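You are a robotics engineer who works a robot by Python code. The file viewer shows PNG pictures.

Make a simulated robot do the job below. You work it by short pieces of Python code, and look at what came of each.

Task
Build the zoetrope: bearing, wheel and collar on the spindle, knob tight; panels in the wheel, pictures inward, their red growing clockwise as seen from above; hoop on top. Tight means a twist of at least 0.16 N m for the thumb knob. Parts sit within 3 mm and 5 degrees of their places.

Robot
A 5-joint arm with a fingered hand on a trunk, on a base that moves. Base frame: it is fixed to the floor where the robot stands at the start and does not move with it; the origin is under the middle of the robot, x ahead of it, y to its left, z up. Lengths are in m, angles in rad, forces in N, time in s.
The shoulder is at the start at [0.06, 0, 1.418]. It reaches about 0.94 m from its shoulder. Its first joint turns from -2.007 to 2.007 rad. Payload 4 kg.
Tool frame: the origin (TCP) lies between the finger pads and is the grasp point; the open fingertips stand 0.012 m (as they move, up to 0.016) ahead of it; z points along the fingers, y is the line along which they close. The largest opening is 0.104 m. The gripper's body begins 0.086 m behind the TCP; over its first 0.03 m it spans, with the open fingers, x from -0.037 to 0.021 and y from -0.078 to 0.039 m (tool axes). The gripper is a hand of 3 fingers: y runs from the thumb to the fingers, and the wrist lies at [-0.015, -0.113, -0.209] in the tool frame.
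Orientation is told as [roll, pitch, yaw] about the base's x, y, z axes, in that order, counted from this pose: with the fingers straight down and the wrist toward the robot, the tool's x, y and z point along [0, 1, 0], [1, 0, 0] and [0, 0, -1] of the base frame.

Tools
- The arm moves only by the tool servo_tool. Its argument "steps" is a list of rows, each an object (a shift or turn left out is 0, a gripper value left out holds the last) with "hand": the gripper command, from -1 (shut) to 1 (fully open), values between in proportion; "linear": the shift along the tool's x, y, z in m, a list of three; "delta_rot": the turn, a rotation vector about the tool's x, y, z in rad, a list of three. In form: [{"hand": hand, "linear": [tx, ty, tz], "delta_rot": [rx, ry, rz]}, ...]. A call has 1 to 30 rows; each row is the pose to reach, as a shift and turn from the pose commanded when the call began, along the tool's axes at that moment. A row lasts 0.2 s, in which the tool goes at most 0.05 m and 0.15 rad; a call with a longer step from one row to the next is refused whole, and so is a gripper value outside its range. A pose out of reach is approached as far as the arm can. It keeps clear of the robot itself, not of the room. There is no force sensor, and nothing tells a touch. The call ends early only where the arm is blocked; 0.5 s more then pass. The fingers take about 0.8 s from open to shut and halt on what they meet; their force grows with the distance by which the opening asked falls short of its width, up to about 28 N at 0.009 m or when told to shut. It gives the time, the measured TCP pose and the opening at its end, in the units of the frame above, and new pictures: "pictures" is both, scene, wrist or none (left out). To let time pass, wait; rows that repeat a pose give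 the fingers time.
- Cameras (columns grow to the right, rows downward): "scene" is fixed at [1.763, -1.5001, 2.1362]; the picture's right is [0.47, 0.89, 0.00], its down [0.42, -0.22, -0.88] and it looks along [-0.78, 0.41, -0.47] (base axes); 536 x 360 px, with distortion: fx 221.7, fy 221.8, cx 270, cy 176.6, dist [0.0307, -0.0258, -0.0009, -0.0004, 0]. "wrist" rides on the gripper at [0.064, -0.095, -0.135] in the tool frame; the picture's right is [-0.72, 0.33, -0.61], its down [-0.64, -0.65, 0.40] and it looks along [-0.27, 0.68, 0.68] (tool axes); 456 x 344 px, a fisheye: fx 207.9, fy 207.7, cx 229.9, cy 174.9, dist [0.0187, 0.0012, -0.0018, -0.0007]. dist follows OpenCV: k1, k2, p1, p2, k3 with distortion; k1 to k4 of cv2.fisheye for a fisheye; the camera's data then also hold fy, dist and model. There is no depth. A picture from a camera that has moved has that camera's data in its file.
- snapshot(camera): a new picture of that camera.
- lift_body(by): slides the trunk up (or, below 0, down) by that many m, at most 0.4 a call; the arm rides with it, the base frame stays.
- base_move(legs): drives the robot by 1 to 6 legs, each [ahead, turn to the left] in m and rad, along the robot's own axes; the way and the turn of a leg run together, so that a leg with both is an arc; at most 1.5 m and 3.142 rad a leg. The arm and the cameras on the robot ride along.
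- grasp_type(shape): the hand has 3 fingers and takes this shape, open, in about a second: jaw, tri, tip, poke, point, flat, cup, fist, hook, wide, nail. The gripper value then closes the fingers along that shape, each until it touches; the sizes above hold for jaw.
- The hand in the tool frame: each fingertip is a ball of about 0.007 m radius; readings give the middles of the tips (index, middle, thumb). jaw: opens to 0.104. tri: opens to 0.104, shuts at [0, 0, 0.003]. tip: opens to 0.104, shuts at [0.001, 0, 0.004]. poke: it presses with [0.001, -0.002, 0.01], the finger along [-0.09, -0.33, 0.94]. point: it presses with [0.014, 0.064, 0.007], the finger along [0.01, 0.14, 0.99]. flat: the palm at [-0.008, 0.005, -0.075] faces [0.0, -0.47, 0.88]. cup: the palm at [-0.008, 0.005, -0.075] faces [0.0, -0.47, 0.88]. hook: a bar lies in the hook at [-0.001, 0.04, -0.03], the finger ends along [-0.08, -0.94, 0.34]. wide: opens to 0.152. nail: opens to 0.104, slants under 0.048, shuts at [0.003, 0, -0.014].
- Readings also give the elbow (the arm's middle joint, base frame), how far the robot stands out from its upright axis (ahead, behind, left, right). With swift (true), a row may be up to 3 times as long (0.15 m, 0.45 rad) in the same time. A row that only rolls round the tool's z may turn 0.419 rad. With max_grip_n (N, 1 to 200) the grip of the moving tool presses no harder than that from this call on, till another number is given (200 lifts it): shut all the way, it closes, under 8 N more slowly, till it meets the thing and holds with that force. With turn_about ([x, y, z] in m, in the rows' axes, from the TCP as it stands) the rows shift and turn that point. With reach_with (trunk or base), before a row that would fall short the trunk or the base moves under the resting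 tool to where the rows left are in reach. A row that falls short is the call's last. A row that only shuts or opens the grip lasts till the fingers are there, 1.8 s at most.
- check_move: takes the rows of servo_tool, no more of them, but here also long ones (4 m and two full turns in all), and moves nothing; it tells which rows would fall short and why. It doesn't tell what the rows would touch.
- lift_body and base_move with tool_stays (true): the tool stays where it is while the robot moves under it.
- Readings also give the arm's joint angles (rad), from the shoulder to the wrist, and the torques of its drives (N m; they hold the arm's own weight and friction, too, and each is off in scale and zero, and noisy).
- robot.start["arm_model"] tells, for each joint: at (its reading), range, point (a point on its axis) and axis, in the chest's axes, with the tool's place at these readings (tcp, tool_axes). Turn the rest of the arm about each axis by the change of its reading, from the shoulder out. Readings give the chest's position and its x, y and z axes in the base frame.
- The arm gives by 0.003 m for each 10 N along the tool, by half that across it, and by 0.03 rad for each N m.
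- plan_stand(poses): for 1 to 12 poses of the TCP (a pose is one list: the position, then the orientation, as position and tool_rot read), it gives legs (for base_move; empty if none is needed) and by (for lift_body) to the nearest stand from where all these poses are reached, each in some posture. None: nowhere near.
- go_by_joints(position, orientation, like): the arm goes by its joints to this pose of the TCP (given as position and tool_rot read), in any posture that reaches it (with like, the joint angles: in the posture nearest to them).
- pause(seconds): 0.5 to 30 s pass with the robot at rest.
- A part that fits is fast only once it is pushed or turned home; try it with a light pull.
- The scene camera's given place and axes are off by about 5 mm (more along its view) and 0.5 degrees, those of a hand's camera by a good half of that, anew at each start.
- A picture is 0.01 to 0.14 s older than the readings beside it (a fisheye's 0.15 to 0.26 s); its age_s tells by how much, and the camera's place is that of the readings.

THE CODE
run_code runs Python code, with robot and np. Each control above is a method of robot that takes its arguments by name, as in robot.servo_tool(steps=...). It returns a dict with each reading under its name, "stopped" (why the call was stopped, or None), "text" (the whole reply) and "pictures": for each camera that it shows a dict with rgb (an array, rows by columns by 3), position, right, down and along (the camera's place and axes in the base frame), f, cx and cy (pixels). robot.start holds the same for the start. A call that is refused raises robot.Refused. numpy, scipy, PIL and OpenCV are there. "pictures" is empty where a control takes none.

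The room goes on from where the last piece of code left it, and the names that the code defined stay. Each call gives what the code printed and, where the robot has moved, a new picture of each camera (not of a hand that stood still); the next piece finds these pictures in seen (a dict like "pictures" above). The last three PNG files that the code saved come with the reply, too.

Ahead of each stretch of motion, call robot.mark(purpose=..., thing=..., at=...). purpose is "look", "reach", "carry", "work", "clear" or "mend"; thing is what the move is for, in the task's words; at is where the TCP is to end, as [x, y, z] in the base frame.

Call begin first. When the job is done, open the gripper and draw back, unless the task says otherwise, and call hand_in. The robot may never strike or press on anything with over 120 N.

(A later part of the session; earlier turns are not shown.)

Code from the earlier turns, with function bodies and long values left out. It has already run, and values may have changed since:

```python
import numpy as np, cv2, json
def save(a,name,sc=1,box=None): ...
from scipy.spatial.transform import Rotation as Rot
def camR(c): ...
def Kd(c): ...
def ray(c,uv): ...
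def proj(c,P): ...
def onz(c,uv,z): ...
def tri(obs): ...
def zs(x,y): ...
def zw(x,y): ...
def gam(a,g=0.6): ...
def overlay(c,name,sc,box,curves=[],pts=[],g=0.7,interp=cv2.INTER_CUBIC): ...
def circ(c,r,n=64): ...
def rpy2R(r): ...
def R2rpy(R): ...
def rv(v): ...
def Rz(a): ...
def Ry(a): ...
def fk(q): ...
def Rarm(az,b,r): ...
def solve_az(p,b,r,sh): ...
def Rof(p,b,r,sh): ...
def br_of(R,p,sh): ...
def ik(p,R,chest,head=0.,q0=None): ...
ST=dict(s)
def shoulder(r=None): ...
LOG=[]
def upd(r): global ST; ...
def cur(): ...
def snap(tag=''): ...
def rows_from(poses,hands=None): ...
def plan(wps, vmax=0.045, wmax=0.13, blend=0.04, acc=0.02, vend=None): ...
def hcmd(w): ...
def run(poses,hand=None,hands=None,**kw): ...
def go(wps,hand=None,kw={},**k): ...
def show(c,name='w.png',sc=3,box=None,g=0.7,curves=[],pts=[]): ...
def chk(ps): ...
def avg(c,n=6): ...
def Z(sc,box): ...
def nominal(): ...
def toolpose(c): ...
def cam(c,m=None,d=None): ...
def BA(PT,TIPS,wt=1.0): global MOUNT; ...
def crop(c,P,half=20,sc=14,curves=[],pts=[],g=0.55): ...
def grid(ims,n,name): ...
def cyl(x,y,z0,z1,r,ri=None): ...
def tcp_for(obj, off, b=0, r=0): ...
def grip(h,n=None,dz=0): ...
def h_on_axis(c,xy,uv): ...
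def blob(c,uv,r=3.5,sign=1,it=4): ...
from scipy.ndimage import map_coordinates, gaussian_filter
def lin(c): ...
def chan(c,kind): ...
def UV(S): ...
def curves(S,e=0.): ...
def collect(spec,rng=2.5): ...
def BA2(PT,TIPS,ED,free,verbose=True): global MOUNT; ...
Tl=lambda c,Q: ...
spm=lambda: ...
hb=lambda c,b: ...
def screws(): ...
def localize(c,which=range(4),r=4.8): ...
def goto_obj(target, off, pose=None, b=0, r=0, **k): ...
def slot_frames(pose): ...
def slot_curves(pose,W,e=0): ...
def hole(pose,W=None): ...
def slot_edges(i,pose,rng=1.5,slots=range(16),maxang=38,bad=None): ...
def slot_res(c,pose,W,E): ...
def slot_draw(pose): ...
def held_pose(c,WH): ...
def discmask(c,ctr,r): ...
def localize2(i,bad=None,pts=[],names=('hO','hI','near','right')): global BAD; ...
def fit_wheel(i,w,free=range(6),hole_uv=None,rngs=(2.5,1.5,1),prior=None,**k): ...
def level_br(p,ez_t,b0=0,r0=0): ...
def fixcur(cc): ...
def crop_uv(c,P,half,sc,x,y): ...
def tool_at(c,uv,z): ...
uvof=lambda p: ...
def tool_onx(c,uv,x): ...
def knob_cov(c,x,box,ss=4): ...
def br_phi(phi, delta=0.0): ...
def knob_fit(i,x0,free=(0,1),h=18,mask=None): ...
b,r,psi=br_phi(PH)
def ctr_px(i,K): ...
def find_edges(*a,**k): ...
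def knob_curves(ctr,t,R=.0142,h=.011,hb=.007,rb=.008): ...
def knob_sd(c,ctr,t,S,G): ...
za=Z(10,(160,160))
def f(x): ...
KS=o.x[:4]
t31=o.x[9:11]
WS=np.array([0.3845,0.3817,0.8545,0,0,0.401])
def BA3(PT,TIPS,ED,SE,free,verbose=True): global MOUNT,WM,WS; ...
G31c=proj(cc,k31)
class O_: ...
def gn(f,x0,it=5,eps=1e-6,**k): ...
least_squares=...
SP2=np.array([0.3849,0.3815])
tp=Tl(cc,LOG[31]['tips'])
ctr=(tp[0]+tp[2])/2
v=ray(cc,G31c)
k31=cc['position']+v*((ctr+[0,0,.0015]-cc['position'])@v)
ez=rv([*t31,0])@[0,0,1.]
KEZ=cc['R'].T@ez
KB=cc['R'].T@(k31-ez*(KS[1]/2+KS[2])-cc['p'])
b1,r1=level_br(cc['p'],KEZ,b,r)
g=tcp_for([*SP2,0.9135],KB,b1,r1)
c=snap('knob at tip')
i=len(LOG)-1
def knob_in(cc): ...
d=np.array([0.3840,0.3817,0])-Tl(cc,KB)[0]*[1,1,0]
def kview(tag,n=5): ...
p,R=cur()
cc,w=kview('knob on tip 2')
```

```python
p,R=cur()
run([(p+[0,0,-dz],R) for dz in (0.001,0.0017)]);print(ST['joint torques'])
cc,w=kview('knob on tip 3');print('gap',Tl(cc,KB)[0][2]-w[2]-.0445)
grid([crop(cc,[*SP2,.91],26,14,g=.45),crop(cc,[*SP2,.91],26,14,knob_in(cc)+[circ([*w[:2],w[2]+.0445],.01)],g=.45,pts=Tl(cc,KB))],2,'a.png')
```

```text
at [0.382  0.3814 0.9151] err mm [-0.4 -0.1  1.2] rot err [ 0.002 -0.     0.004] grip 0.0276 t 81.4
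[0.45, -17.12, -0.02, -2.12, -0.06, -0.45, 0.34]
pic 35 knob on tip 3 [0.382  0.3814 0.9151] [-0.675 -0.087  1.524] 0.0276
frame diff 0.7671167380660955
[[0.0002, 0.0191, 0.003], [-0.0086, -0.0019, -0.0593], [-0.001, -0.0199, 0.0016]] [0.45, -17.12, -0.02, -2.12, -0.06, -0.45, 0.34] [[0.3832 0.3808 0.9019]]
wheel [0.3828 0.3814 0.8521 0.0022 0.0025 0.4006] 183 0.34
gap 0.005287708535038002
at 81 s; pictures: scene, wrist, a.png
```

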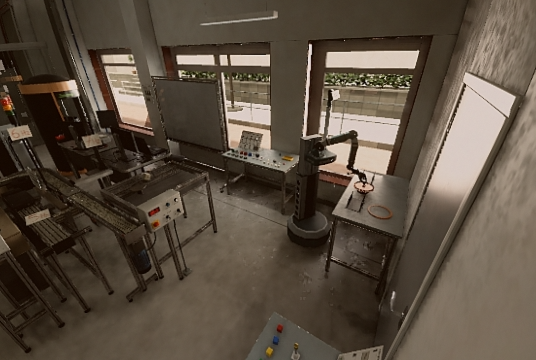

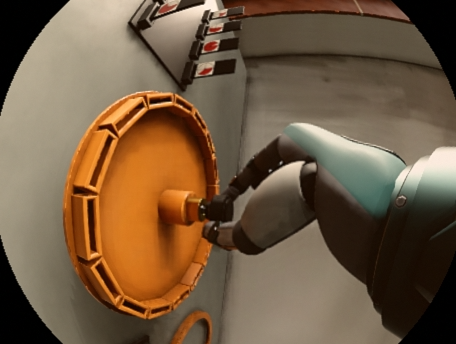

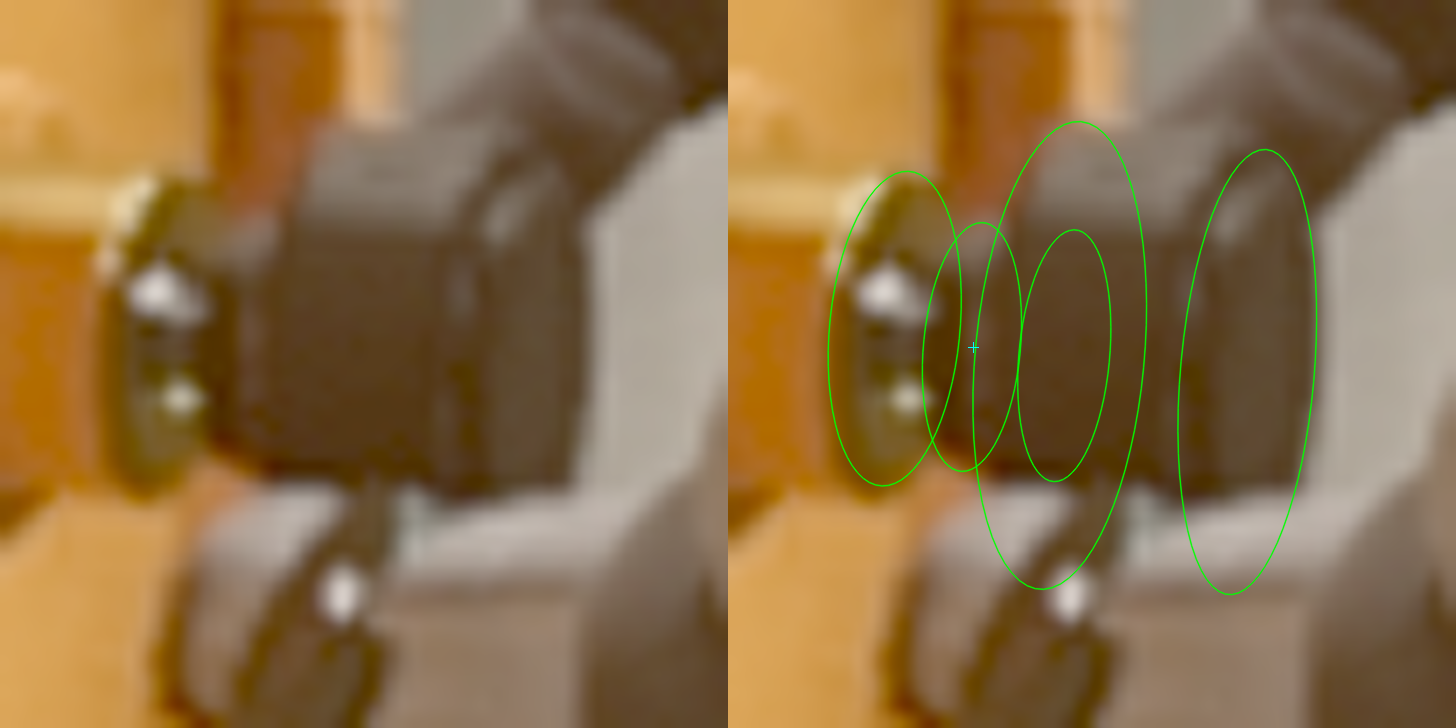

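```python
robot.mark(purpose='work',thing='thumb knob',at=[0.385,0.382,0.914])
def pose_phi(pt,off,phi,delta=0.):
    b_,r_,_=br_phi(phi,delta);g=tcp_for(pt,off,b_,r_);return g,Rof(g,b_,r_,shoulder())
def ease(n):
    v=np.minimum(1,np.minimum((np.arange(n)+.8)/2.2,(n-np.arange(n)-.3)/2.4));return np.cumsum(v)/v.sum()
def swing(pt,off,ph0,ph1,d0,d1,dz=0,wmax=0.145):
    T=np.linspace(0,1,60);Ps=[pose_phi(np.array(pt)+[0,0,dz*t],off,ph0+(ph1-ph0)*t,d0+(d1-d0)*t) for t in T]
    S=np.r_[0,np.cumsum([Rot.from_matrix(Ps[k][1].T@Ps[k+1][1]).magnitude() for k in range(59)])]
    for n in range(2,60):
        e=ease(n)
        if np.diff(np.r_[0,e]).max()*S[-1]<wmax: break
    return [pose_phi(np.array(pt)+[0,0,dz*t],off,ph0+(ph1-ph0)*t,d0+(d1-d0)*t) for t in np.interp(e*S[-1],S,T)]
# hand pose from the readings of the last three pictures and the wheel
cc=cam(LOG[35]);print(cc['p'],w[:3]-WS[:3]);ST['position']=list(cc['p']+0.7*(WS[:3]-w[:3]));ST['tool_rot']=list(R2rpy(cc['R']))
POFF=np.array([-0.0002,-0.0004,0.0025]);p,R=cur();pc=p+R@POFF;print(pc,SP2)
ph0=-ST['tool_rot'][0];d0=ST['tool_rot'][1]
ps=swing(pc,POFF,ph0,np.radians(-42),d0,d0);print(len(ps),ps[0][0],p,Rot.from_matrix(R.T@ps[0][1]).as_rotvec())
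if chk(ps):
    run(ps,hand=-1,max_grip_n=9);cc,w=kview('stroke 1 end',3);print(cc['p']+cc['R']@POFF)
    grid([crop(cc,[*SP2,.91],40,10,g=.45)],1,'a.png')
```

```text
[0.3823 0.3812 0.9148] [-0.0021 -0.0002 -0.0006]
[0.3855 0.381  0.9134] [0.3849 0.3815]
16 [0.3839 0.3814 0.9153] [0.3838 0.3813 0.9153] [0.0194 0.0394 0.0253]
at [0.3851 0.3787 0.9151] err mm [-0.7 -0.8 -0.3] rot err [ 0.004  0.002 -0.002] grip 0.0257 t 85.0
pic 36 stroke 1 end [0.3851 0.3787 0.9151] [ 0.737 -0.084  0.068] 0.0257
frame diff 11.996143155854753
[[0.0001, 0.0188, 0.0045], [-0.0086, -0.0019, -0.0593], [0.0008, -0.0203, 0.0018]] [-1.63, -18.72, 0.42, -2.54, -0.01, -0.88, 0.27] [[0.3832 0.391  0.9113]]
wheel [0.3844 0.3809 0.8532 0.0022 0.0025 0.3886] 185 0.37
[0.3849 0.38   0.9123]
at 85 s; pictures: scene, wrist, a.png
```

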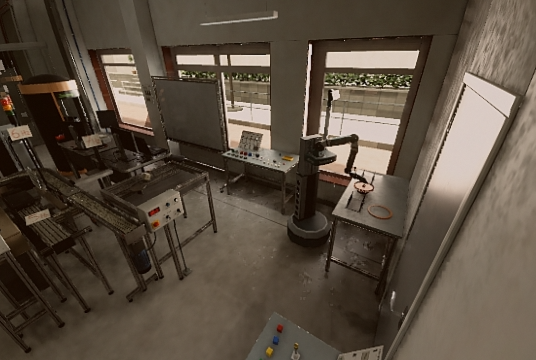

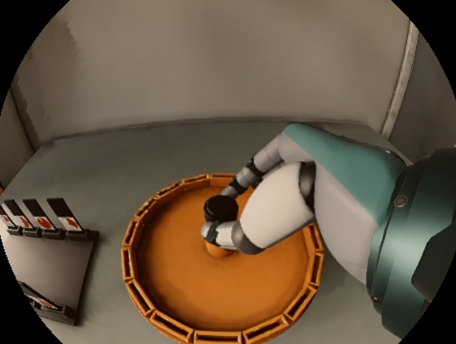

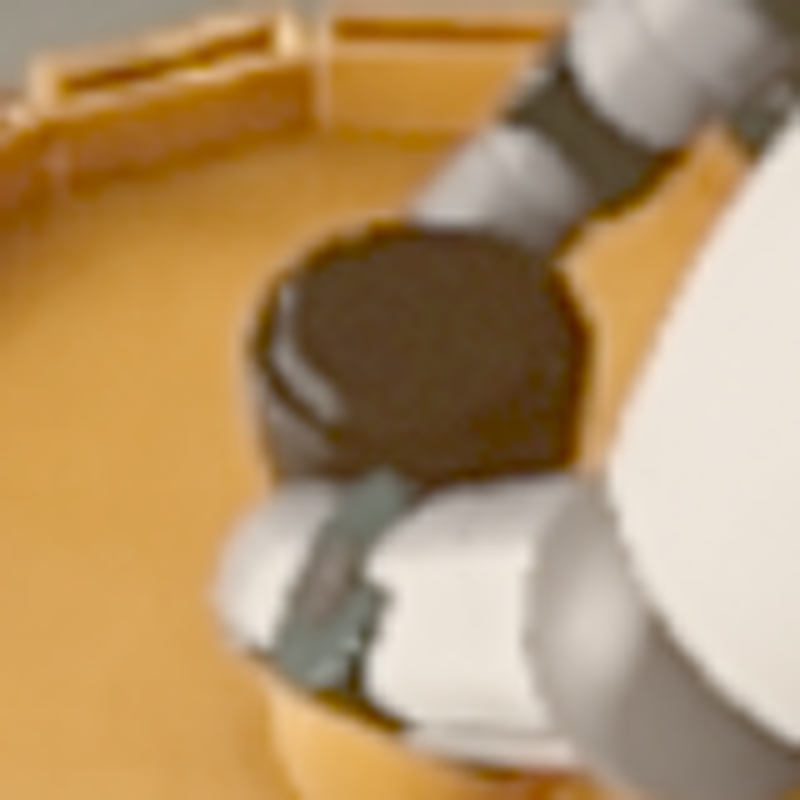

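```python
def relocate(cc,w,k=0.6):
    ST['position']=list(cc['p']+k*(WS[:3]-w[:3]));ST['tool_rot']=list(R2rpy(cc['R']))
relocate(cc,w)
PC=np.array([*SP2,0.9135]);PHM=np.radians(42)
grip(hcmd(0.042));relocate(cc,w)
ps=swing(PC,POFF,-PHM,PHM,d0,0.04)
if chk(ps):
    run(ps);cc,w=kview('wound back 1',6)
    show(cc,'a.png',12,(150,170,250,250),g=.45)
```

```text
grip 0.0424 [[-0.0002, 0.0279, 0.0035], [-0.0094, -0.0047, -0.0477], [0.0003, -0.029, 0.0028]] [0.3843, 0.3796, 0.9135] t 86.2
at [0.3825 0.3833 0.9143] err mm [-0.6  1.4 -0.9] rot err [ 0.    -0.001  0.003] grip 0.0428 t 89.9
pic 37 wound back 1 [0.3825 0.3833 0.9143] [-0.734  0.04   1.63 ] 0.0428
frame diff 3.72453207874337
[[-0.0002, 0.0279, 0.0035], [-0.0094, -0.0047, -0.0477], [0.0003, -0.029, 0.0028]] [0.53, -18.56, 0.45, -2.73, -0.06, -0.77, 0.17] [[0.3847 0.3812 0.9011]]
wheel [0.3848 0.3812 0.8507 0.0022 0.0025 0.4143] 168 0.43
at 90 s; pictures: scene, wrist, a.png
```

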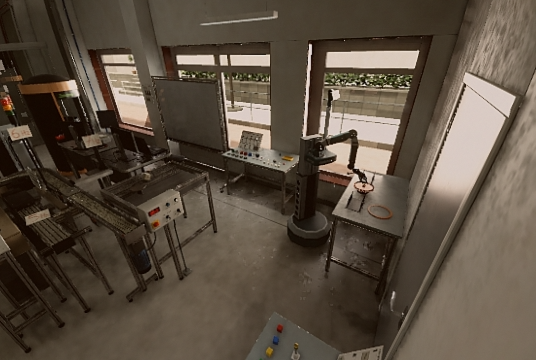

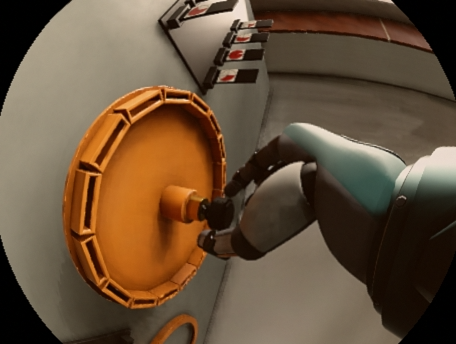

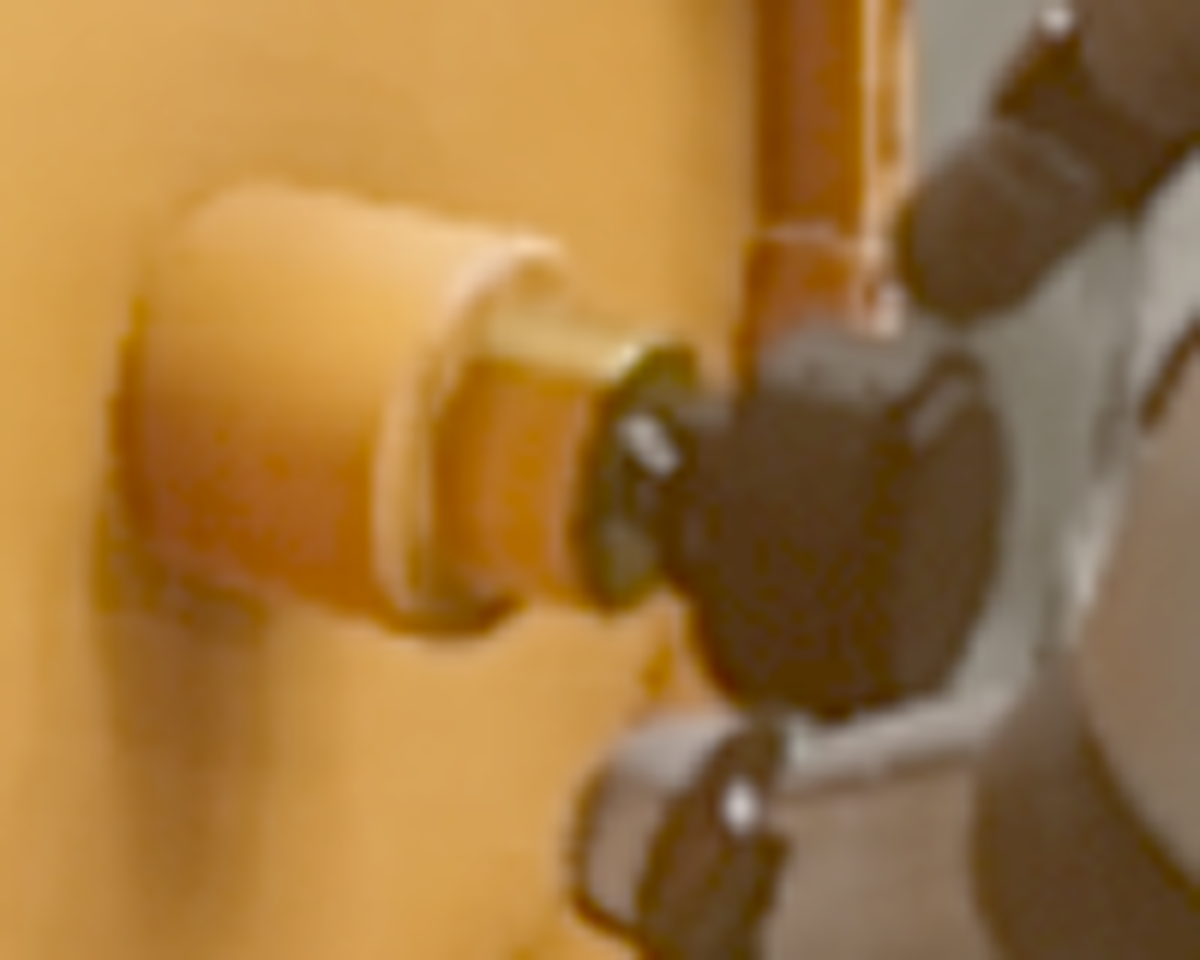

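```python
def knob_h(i,xy):
    c=cam(LOG[i]);v=np.r_[xy,0]-c['position']*[1,1,0];v/=np.linalg.norm(v);t=np.cross([0,0,1],v);im=chan(LOG[i],'red');out=[]
    for rr,sg,z0,z1 in((-.0095,-1,.892,.9),(.0137,1,.910,.925)):
        zs=np.arange(z0,z1,.00005);pr=0
        for a in(-.3,-.15,0,.15,.3):
            u=proj(c,np.r_[xy,0]+rr*(np.cos(a)*v+np.sin(a)*t)+zs[:,None]*[0,0,1]);pr=pr+map_coordinates(im,[u[:,1],u[:,0]],order=1)
        g=np.gradient(gaussian_filter(pr,6))*sg;j=np.argmax(g);ww=np.clip(g-.4*g[j],0,None)*(abs(zs-zs[j])<.0015);out.append(ww@zs/ww.sum())
    return np.array(out),round((out[1]-out[0])*1e3-18.3,2)
for i,xy in((33,[.3849,.3807]),(34,[.3834,.381]),(35,[.3828,.3814]),(37,[.3848,.3812])): print(i,knob_h(i,np.array(xy)))
```

```text
33 (array([0.895 , 0.9243]), np.float64(10.99))
34 (array([0.8958, 0.9211]), np.float64(7.05))
35 (array([0.8961, 0.921 ]), np.float64(6.59))
37 (array([0.8953, 0.9205]), np.float64(6.91))
at 90 s; pictures: none, as the robot has not moved
```

```python
i=37;cc=cam(LOG[i]);w=fit_wheel(i,WS,rngs=(3,2,1.5,1),maxang=30);w2=fit_wheel(i,WS,free=(0,1,2,5),rngs=(3,2,1.5,1),maxang=30)
show(cc,'a.png',5,(50,75,260,320),curves=slot_draw(w2)+knob_curves(np.r_[w2[:2],.920-.006],(0,0),*KS)+[circ([*w2[:2],.8955],.01)],pts=Tl(cc,LOG[i]['tips']))
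print(Tl(cc,LOG[i]['tips']))
```

```text
wheel [ 0.3852  0.3813  0.8516 -0.0013 -0.0123  0.411 ] 120 0.25
wheel [0.3847 0.3812 0.8515 0.0022 0.0025 0.4199] 110 0.46
[[0.3838 0.4109 0.9103]
 [0.3582 0.3785 0.9558]
 [0.3863 0.3541 0.9127]]
at 90 s; pictures: a.png
```

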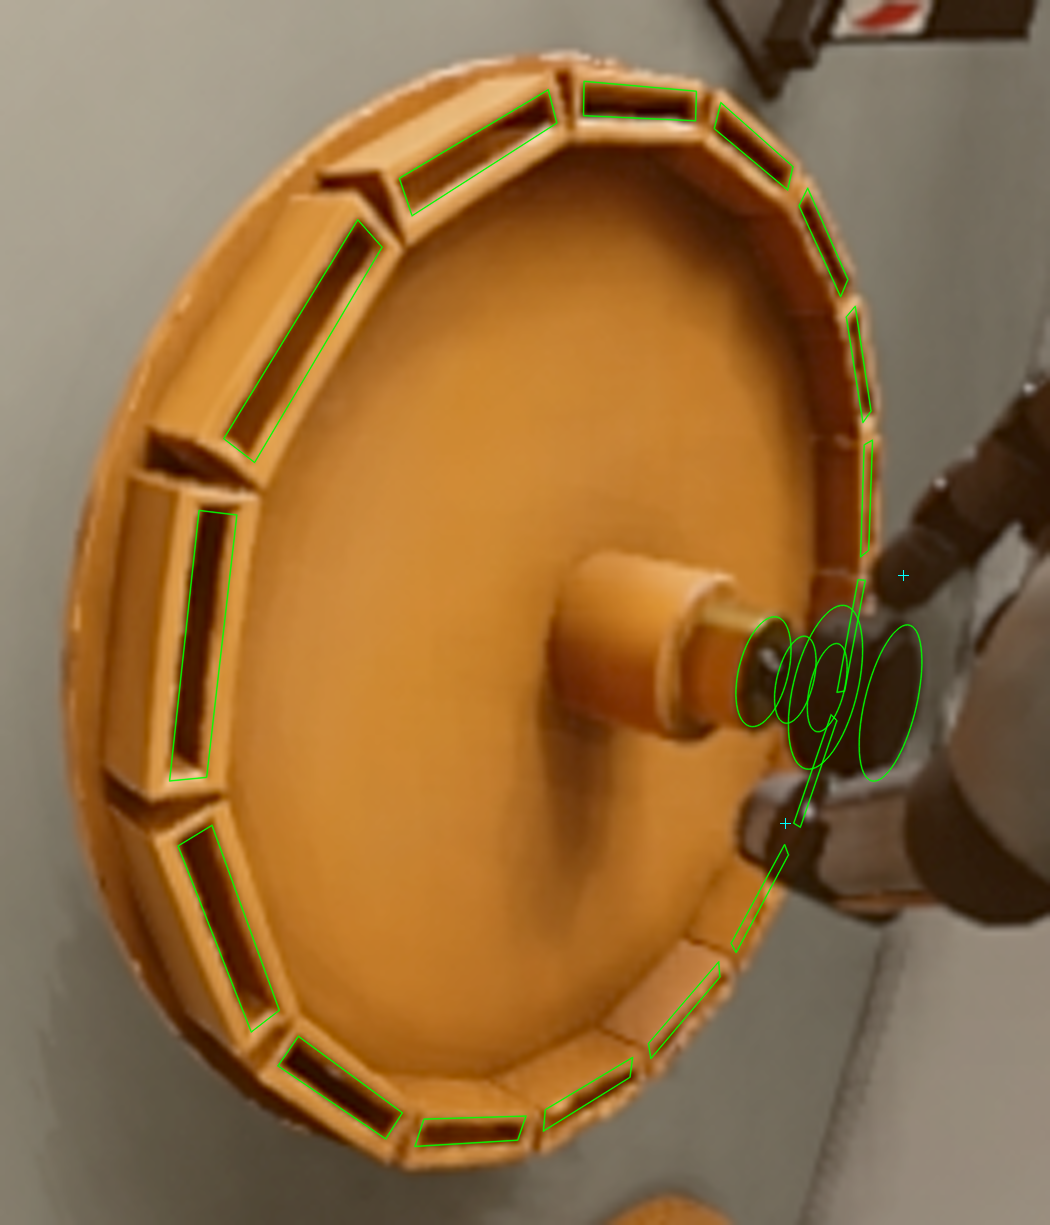

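```python
fixcur(cc);KX=np.array([0.3849,0.3812]);IOFF=np.array(LOG[37]['tips'][0]);bd,rd,_=br_phi(PHM,0.04)
def ipose(an,rho,z):
    g=tcp_for([KX[0]+rho*np.cos(an),KX[1]+rho*np.sin(an),z],IOFF,bd,rd);return g,Rof(g,bd,rd,shoulder())
a0=np.radians(92);n=14
ps=[ipose(a0+.25,.027,.921),ipose(a0+.2,.021,.9255),ipose(a0,.0176,.9236)]+[ipose(a0-2*np.pi*k/n,.0176,.9236-.0006*k/n) for k in range(1,n+1)]
if chk(ps):
    run(ps);cc,w=kview('dial 1',5);i=len(LOG)-1;print(knob_h(i,w[:2]),Tl(cc,LOG[i]['tips'])[0])
    show(cc,'a.png',12,(150,170,250,250),g=.45)
```

```text
at [0.3827 0.3726 0.9273] err mm [-0.3  1.7  0.7] rot err [ 0.001  0.002 -0.002] grip 0.0434 t 93.8
pic 38 dial 1 [0.3827 0.3726 0.9273] [-0.731  0.039  1.612] 0.0434
frame diff 4.782518614851081
[[-0.0006, 0.0282, 0.0038], [-0.0094, -0.0047, -0.0477], [0.0003, -0.029, 0.0028]] [0.66, -18.43, 0.25, -2.41, -0.08, -0.82, 0.22] [[0.3847 0.371  0.9147]]
wheel [0.3852 0.383  0.8531 0.0022 0.0025 0.4011] 185 0.32
(array([0.8975, 0.9215]), np.float64(5.66)) [0.3848 0.4011 0.9239]
at 94 s; pictures: scene, wrist, a.png
```

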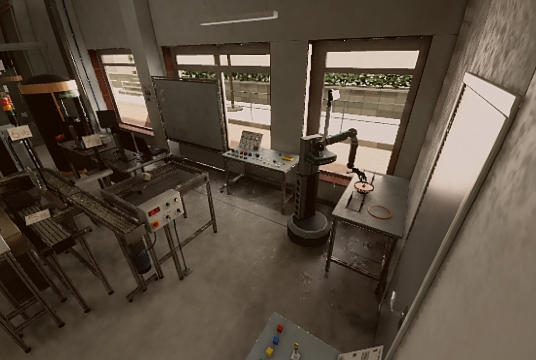

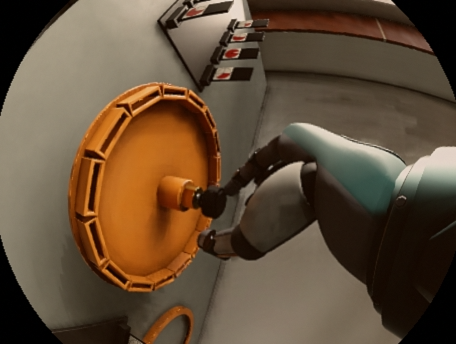

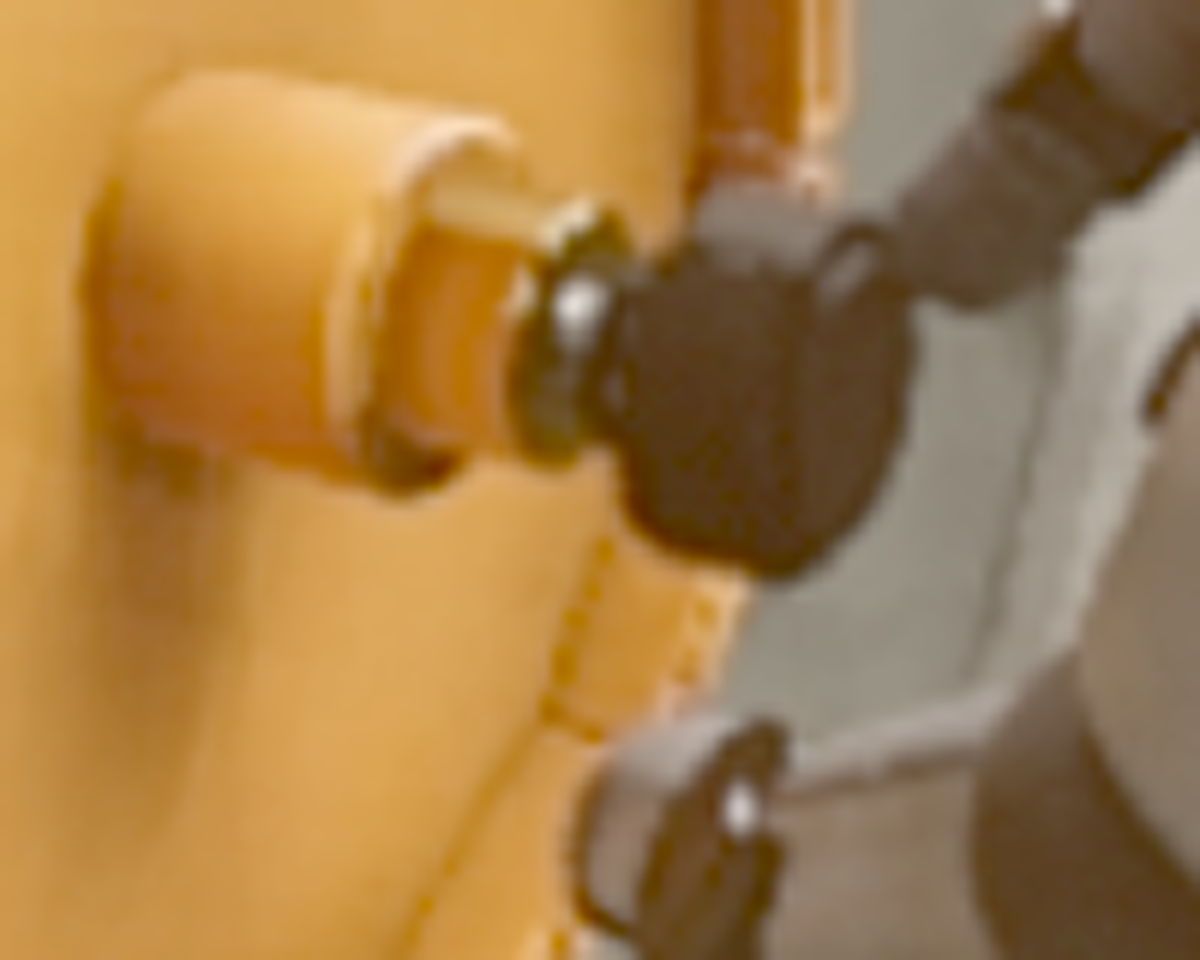

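```python
relocate(cc,w);KX=SP2.copy();p,R=cur();ic=p+R@IOFF;print(ic,np.hypot(*(ic[:2]-KX)))
a0=np.arctan2(ic[1]-KX[1],ic[0]-KX[0]);z0=0.9232
ps=[ipose(a0-2*np.pi*k/n,.0177,z0-.0013*k/n) for k in range(1,2*n+1)]
if chk(ps):
    run(ps);cc,w=kview('dial 3',5);i=len(LOG)-1;print(knob_h(i,w[:2]),Tl(cc,LOG[i]['tips'])[0])
    show(cc,'a.png',12,(150,170,250,250),g=.45)
```

```text
[0.3841 0.3999 0.9236] 0.01841126738702325
at [0.383  0.3714 0.9252] err mm [0.1 0.1 1. ] rot err [-0.004  0.001  0.001] grip 0.0461 t 99.9
pic 39 dial 3 [0.383  0.3714 0.9252] [-0.732  0.044  1.615] 0.0461
frame diff 1.029924010607915
[[-0.0007, 0.031, 0.0037], [-0.0094, -0.0047, -0.0477], [0.0003, -0.029, 0.0028]] [1.15, -18.16, 0.1, -1.52, -0.08, -0.61, 0.19] [[0.385  0.3692 0.912 ]]
wheel [0.3857 0.3822 0.853  0.0022 0.0025 0.4001] 186 0.32
(array([0.8968, 0.9208]), np.float64(5.7)) [0.3849 0.402  0.9211]
at 100 s; pictures: scene, wrist, a.png
```

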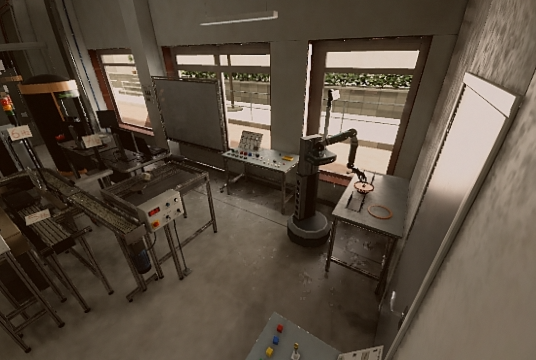

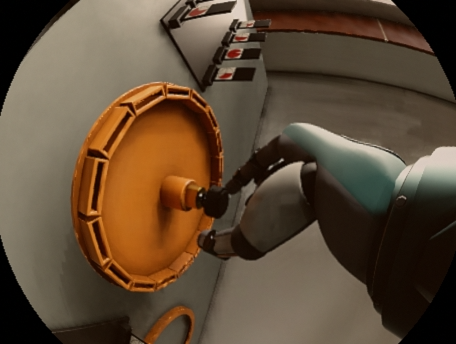

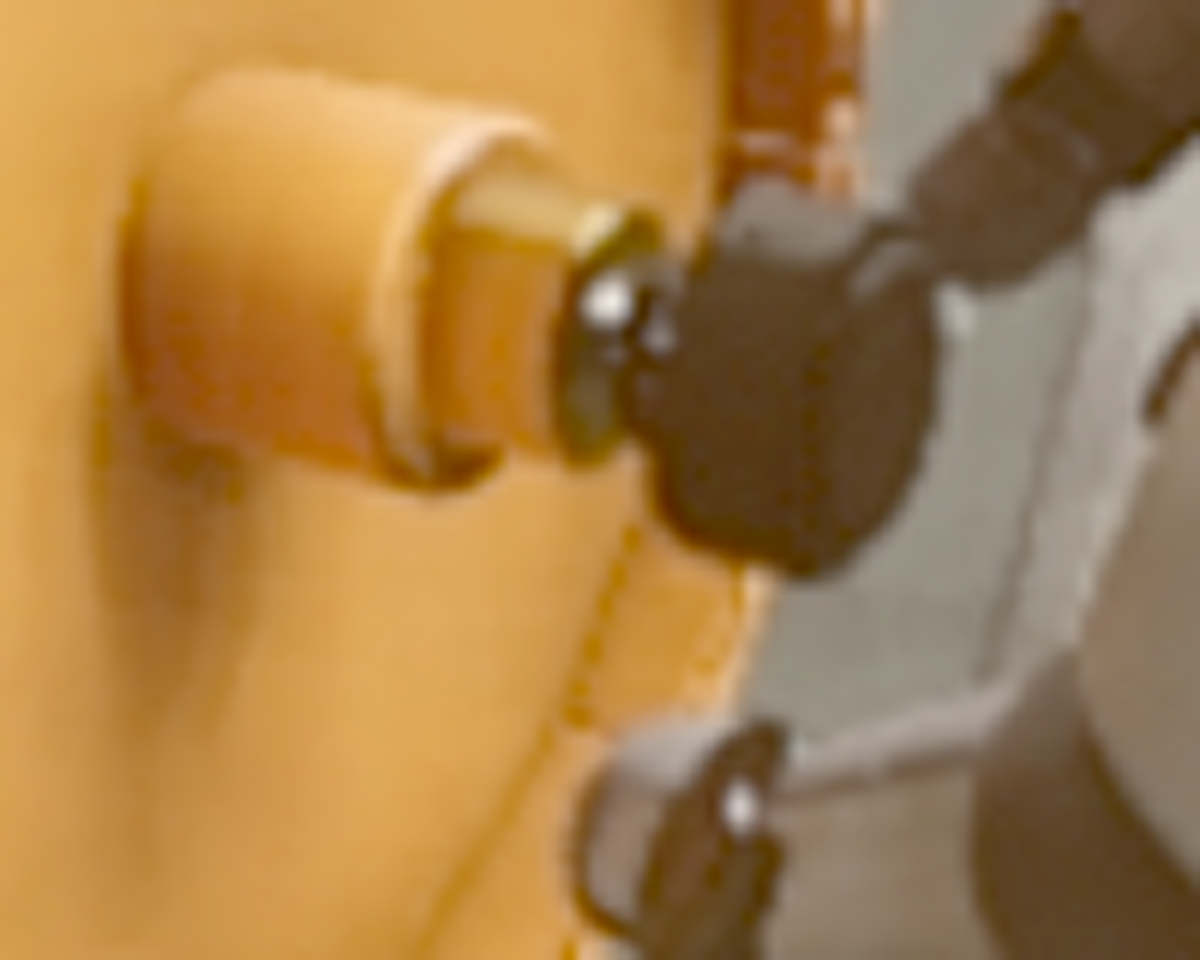

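```python
def knob_pose(i,w,x0=None,mask_tips=True):
    c=cam(LOG[i]);S=[*KS,.0008];x=np.array(x0 if x0 is not None else [w[0],w[1],w[2]+.0625,0,0]);im=chan(LOG[i],'red');tp=proj(c,Tl(c,LOG[i]['tips']))
    for rng in(3,2,1.2):
        u0=proj(c,x[:3]);G=[]
        for an in np.arange(0,2*np.pi,.08):
            d=np.array([np.cos(an),np.sin(an)]);ss=np.arange(5,30,.05);sd=knob_sd(c,x[:3],x[3:],S,u0+ss[:,None]*d);q=u0+ss[np.argmin(abs(sd))]*d
            e=.3;nn=knob_sd(c,x[:3],x[3:],S,np.array([q+[e,0],q-[e,0],q+[0,e],q-[0,e]]));nn=np.array([nn[0]-nn[1],nn[2]-nn[3]]);nn/=np.linalg.norm(nn)
            if np.hypot(*(q-tp[0]))<11 or np.hypot(*(q-tp[2]-[3,0]))<14: continue
            t=np.arange(-rng-1,rng+1,.1);pr=map_coordinates(im,[(q[1]+t*nn[1]),(q[0]+t*nn[0])],order=1)**.6;g=np.gradient(gaussian_filter(pr,3));j=10+np.argmax(g[10:-10])
            if pr[min(j+10,len(pr)-1)]>1.8*pr[j-10] and 10<j<len(t)-11: G.append(q+t[j]*nn)
        G=np.array(G);v=np.r_[w[:2],0]-c['position']*[1,1,0];v/=np.linalg.norm(v)
        def f(x):
            bore=x[:3]-rv([x[3],x[4],0])@[0,0,.0095];return np.r_[knob_sd(c,x[:3],x[3:],S,G)/.3,(bore[:2]-w[:2])/.0007]
        o=least_squares(f,x,x_scale=[.001,.001,.001,.05,.05],loss='soft_l1');x=o.x
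    print(i,'off mm',np.round((x[:2]-w[:2])*1e3,1),'gap mm',round((x[2]-KS[1]/2-KS[2]-w[2]-.0445)*1e3,2),'tilt',x[3:],len(G),round(o.fun.std(),2));return x
ims=[]
for i in(35,37,38,39):
    w_=fit_wheel(i,WS,free=(0,1,2,5));x=knob_pose(i,w_);ims.append(crop(cam(LOG[i]),[*SP2,.905],30,11,knob_curves(x[:3],x[3:],*KS)+[circ([*w_[:2],w_[2]+.0445],.01),np.array([[*w_[:2],.88],[*w_[:2],.93]])],g=.45))
grid(ims,2,'a.png')
```

```text
wheel [0.3828 0.3814 0.8521 0.0022 0.0025 0.4006] 183 0.34
35 off mm [ 0.2 -0.8] gap mm 5.56 tilt [ 0.052  -0.0195] 26 0.62
wheel [0.3848 0.3812 0.8507 0.0022 0.0025 0.4143] 168 0.43
37 off mm [-1.4  0.2] gap mm 5.81 tilt [ 0.045  -0.1286] 40 1.4
wheel [0.3852 0.383  0.8531 0.0022 0.0025 0.4011] 185 0.32
38 off mm [ 0.4 -0.4] gap mm 4.78 tilt [ 0.0247 -0.0301] 49 1.17
wheel [0.3857 0.3822 0.853  0.0022 0.0025 0.4001] 186 0.32
39 off mm [ 0.2 -0.5] gap mm 4.25 tilt [ 0.0543 -0.0153] 49 1.04
at 100 s; pictures: a.png
```

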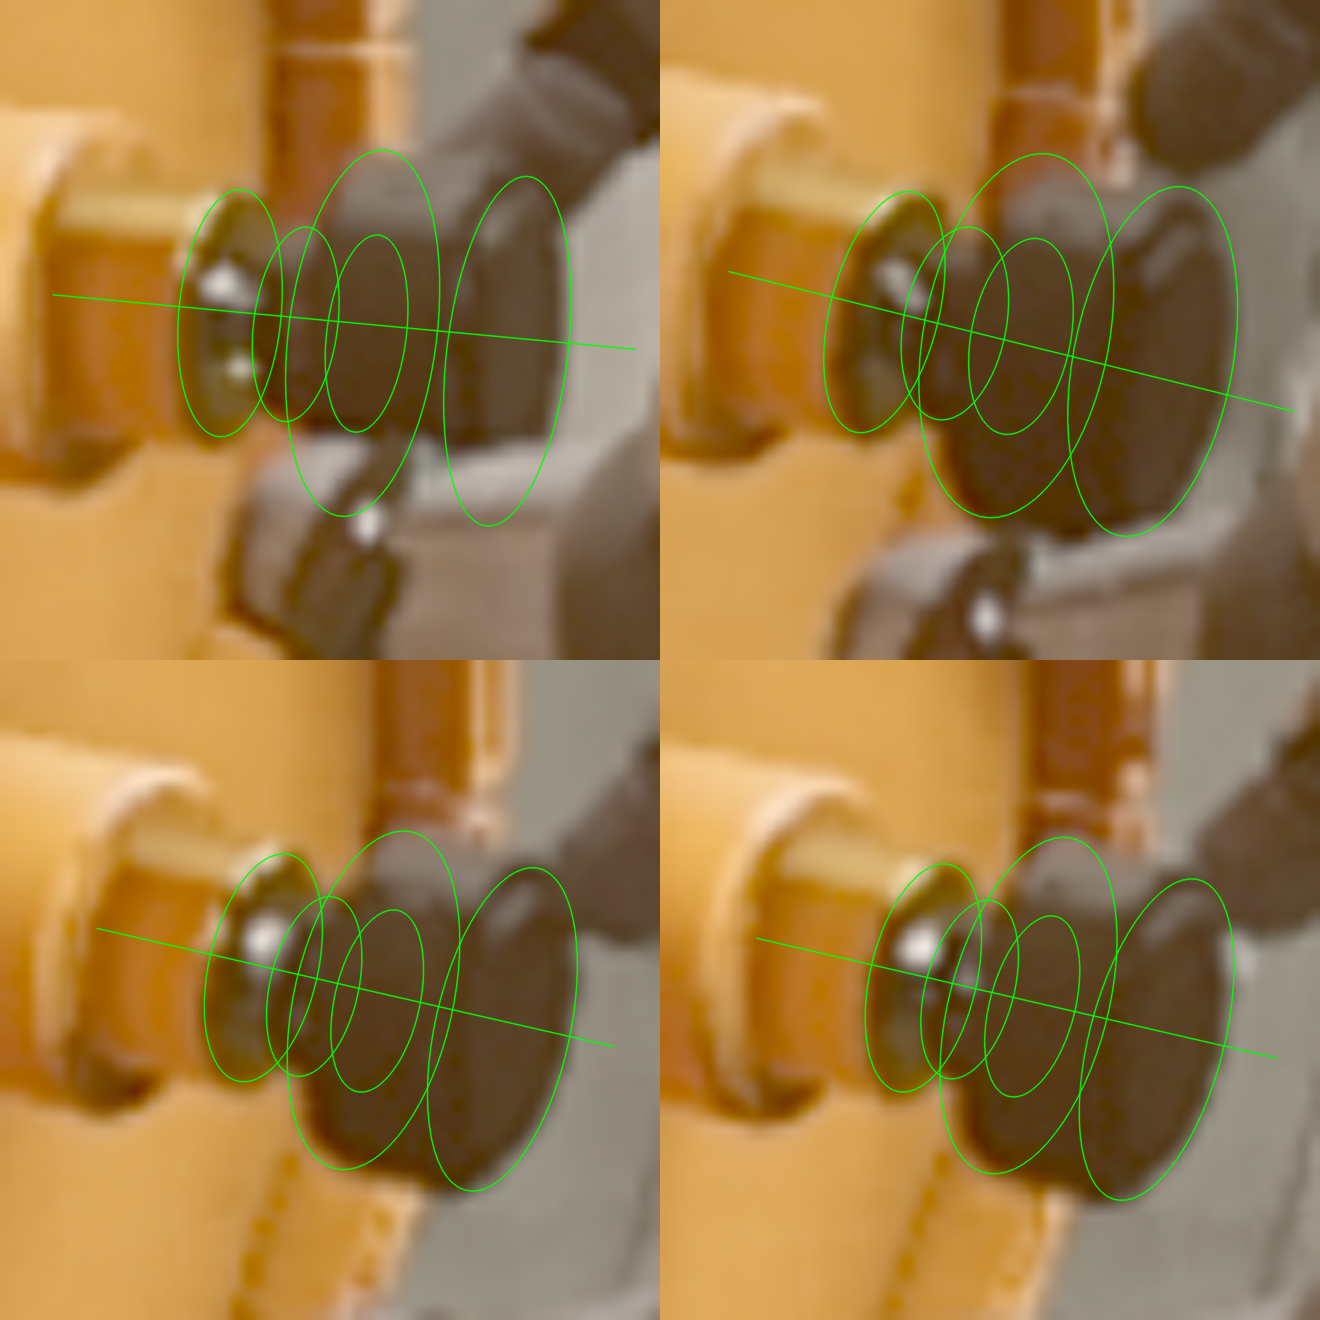

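```python
relocate(cc,w);p,R=cur()
PC=np.array([*SP2,0.9135]);DL=0.0
g,Rg=pose_phi(PC,POFF,PHM,DL)
run([(p+[0,0.005,0.0005],R),(g+[0,0,0.004],Rg),(g,Rg)]);print(ST['joint torques'])
grip(-1,14);print(ST['joint torques'])
ps=swing(PC,POFF,PHM,np.radians(10),DL,DL)
run(ps);cc,w=kview('stroke 2 mid',4);i=len(LOG)-1;print(ST['joint angles'],cc['p']+cc['R']@POFF)
show(cc,'a.png',12,(160,170,260,260),g=.45)
```

```text
at [0.3833 0.3812 0.915 ] err mm [ 0.2 -0.6 -0.2] rot err [ 0.001 -0.003  0.   ] grip 0.0409 t 100.9
[0.58, -18.56, 0.29, -2.81, -0.05, -0.86, 0.25]
grip 0.0221 [[0.0001, 0.0176, 0.0048], [-0.0082, -0.0039, -0.0526], [0.0002, -0.0207, 0.0032]] [0.3838, 0.3817, 0.9146] t 102.4
[-0.59, -17.95, 0.31, -1.33, -0.06, -0.59, 0.31]
at [0.3837 0.3835 0.915 ] err mm [-0.8  1.3 -0.9] rot err [ 0.001 -0.002  0.004] grip 0.0203 t 104.3
pic 40 stroke 2 mid [0.3837 0.3835 0.915 ] [-0.176 -0.002  1.057] 0.0203
frame diff 5.223516336869305
[[0.0001, 0.0176, 0.0048], [-0.0078, -0.0029, -0.0579], [-0.0026, -0.0217, 0.0035]] [-0.32, -18.74, -0.02, -2.13, -0.02, 0.06, 0.28] [[0.3787 0.3851 0.903 ]]
wheel [0.3837 0.3831 0.8519 0.0022 0.0025 0.3996] 147 0.39
[-0.831, 0.916, 0.0, 2.028, 0.0, -0.471, -0.288] [0.3844 0.383  0.9123]
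at 104 s; pictures: scene, wrist, a.png
```

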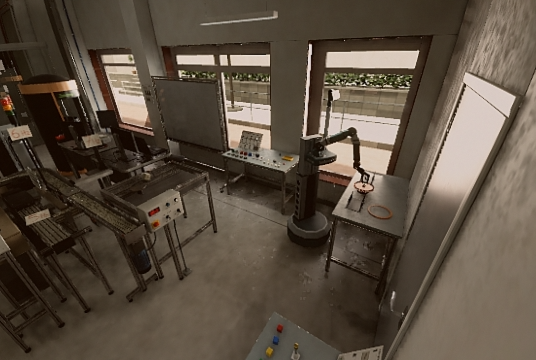

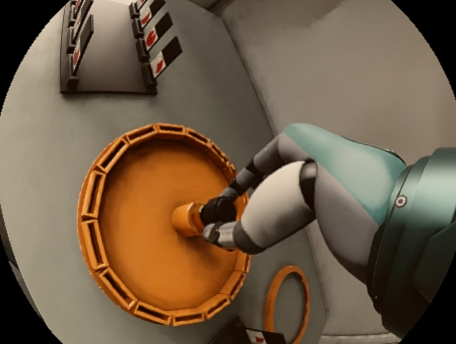

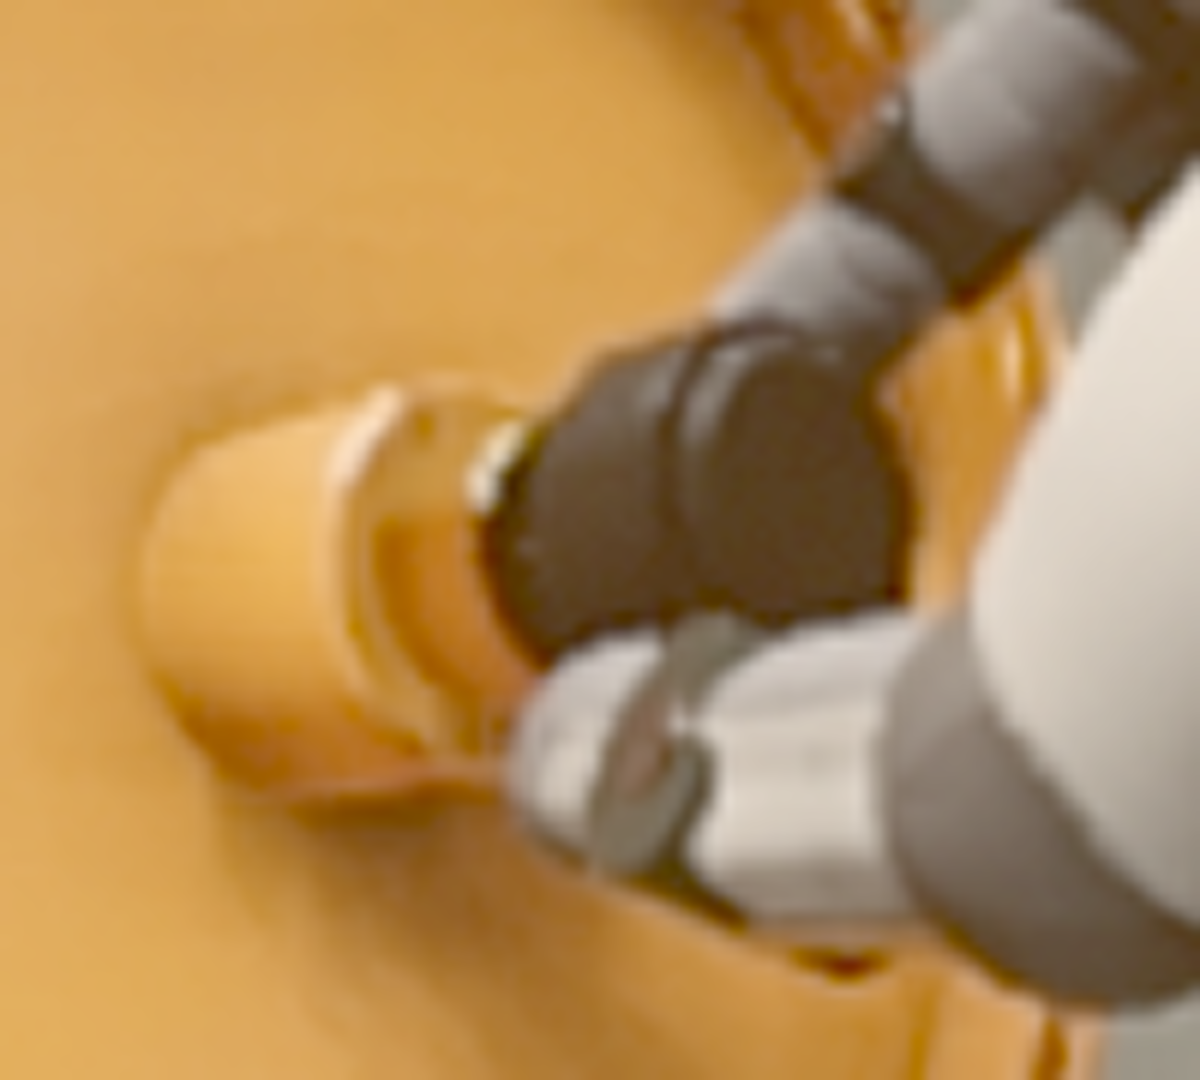

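```python
ST['position']=list(cc['p']);ST['tool_rot']=list(R2rpy(cc['R']));p,R=cur();pc=p+R@POFF
ps=swing(pc,POFF,np.radians(10),np.radians(-25),DL,DL)
run(ps);cc,w=kview('stroke 2 late',4);i=len(LOG)-1;print(ST['joint angles'],cc['p']+cc['R']@POFF)
show(cc,'a.png',12,(160,170,260,260),g=.45)
```

```text
at [0.3855 0.3785 0.9167] err mm [ 0.5 -3.8  2.1] rot err [-0.002  0.005 -0.007] grip 0.02 t 106.4
pic 41 stroke 2 late [0.3855 0.3785 0.9167] [0.436 0.005 0.252] 0.02
frame diff 9.021806575547396
[[0.0001, 0.0176, 0.0048], [-0.0078, -0.0029, -0.0579], [-0.0002, -0.0193, 0.0031]] [-0.55, -19.08, 0.44, -2.4, 0.0, -0.79, 0.34] [[0.3817 0.3895 0.9095]]
wheel [0.3843 0.3808 0.8534 0.0022 0.0025 0.3846] 227 0.31
[-0.768, 0.963, 0.0, 2.103, 0.0, -0.684, 0.663] [0.3853 0.3798 0.9136]
at 106 s; pictures: scene, wrist, a.png
```

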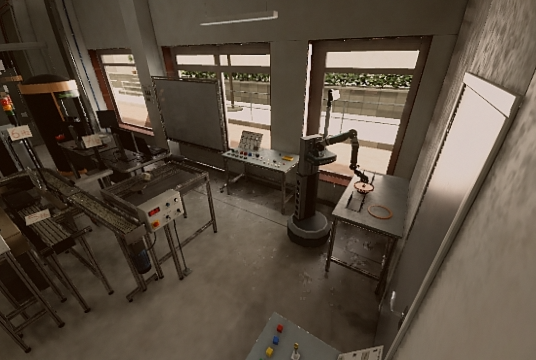

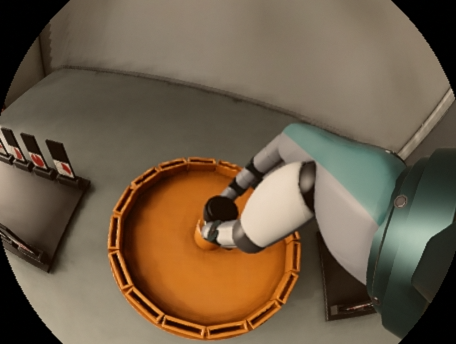

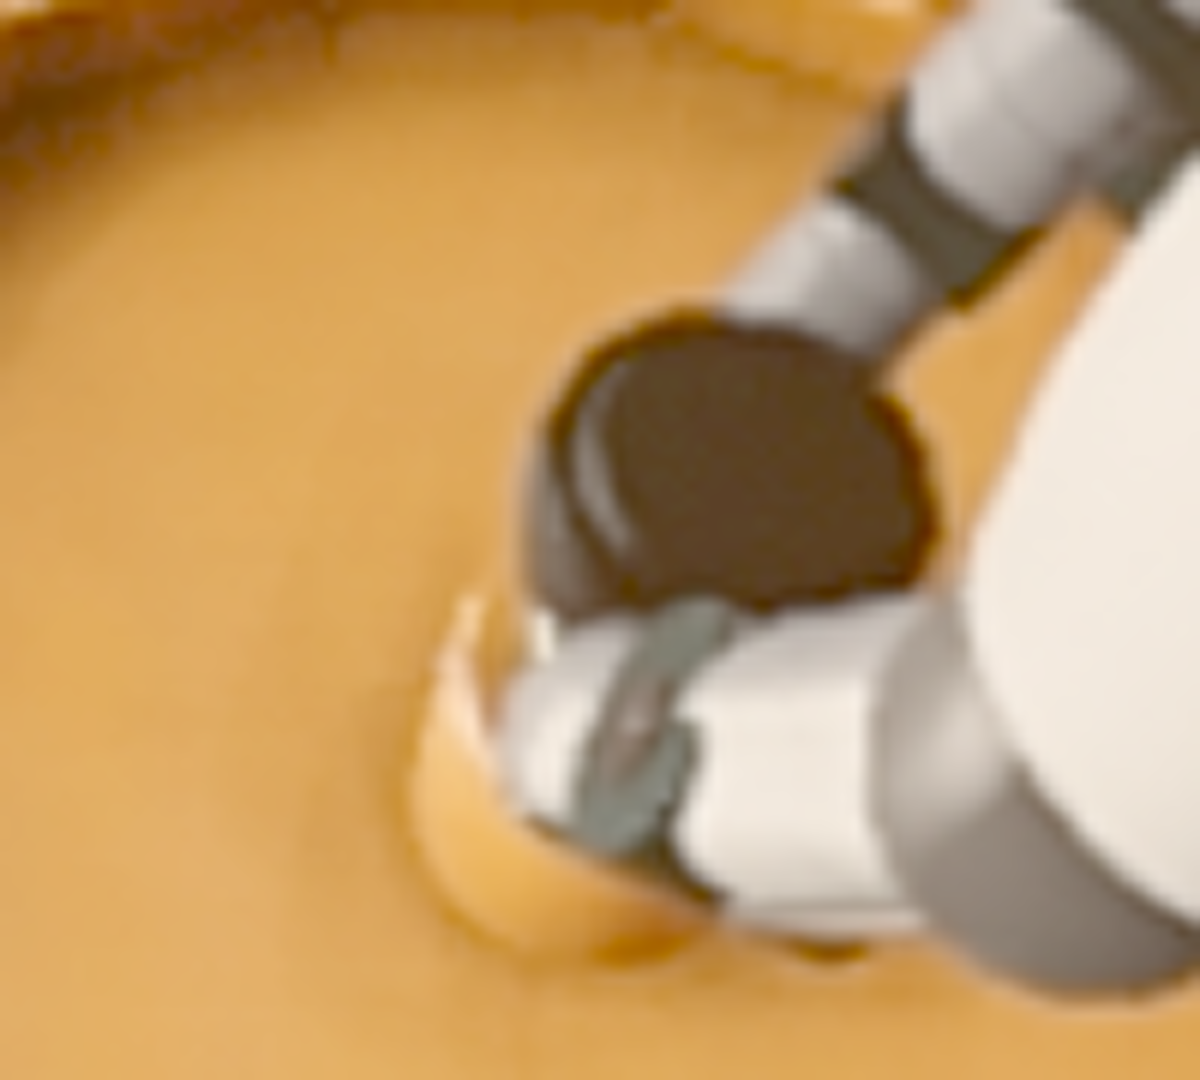

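```python
ST['position']=list(cc['p']);ST['tool_rot']=list(R2rpy(cc['R']));p,R=cur();pc=p+R@POFF
run(swing(pc,POFF,np.radians(-25),-PHM,DL,DL));cA,w=kview('stroke 2 end',4)
p,R=cur();run([(p+[0,0,.0015],R),(p+[0,0,.003],R)]);cB,w=kview('pull',4)
grid([crop(x,Tl(x,[0,0,0.005])[0],36,10,g=.45) for x in(cA,cB)],2,'a.png')
```

```text
at [0.3846 0.3778 0.9148] err mm [-1.1 -0.5 -0.8] rot err [-0.005  0.002  0.008] grip 0.02 t 107.4
pic 42 stroke 2 end [0.3846 0.3778 0.9148] [0.728 0.002 0.037] 0.02
frame diff 5.425181473548212
[[0.0001, 0.0176, 0.0048], [-0.0078, -0.0029, -0.0579], [-0.0002, -0.0193, 0.0031]] [-0.59, -19.46, 0.21, -2.58, -0.02, -1.46, 0.37] [[0.3834 0.3908 0.9119]]
wheel [0.3838 0.3818 0.8524 0.0022 0.0025 0.3833] 172 0.42
at [0.3854 0.3787 0.9169] err mm [ 0.8  0.9 -0.9] rot err [-0.     0.001  0.   ] grip 0.0199 t 108.1
pic 43 pull [0.3854 0.3787 0.9169] [0.728 0.003 0.037] 0.0199
frame diff 9.150102424180606
[[0.0001, 0.0176, 0.0048], [-0.0078, -0.0029, -0.0579], [-0.0002, -0.0193, 0.0031]] [0.27, -23.09, 0.41, -3.54, -0.03, -2.19, 0.42] [[0.3844 0.3907 0.9132]]
wheel [0.3849 0.38   0.8528 0.0022 0.0025 0.4019] 216 0.23
at 108 s; pictures: scene, wrist, a.png
```

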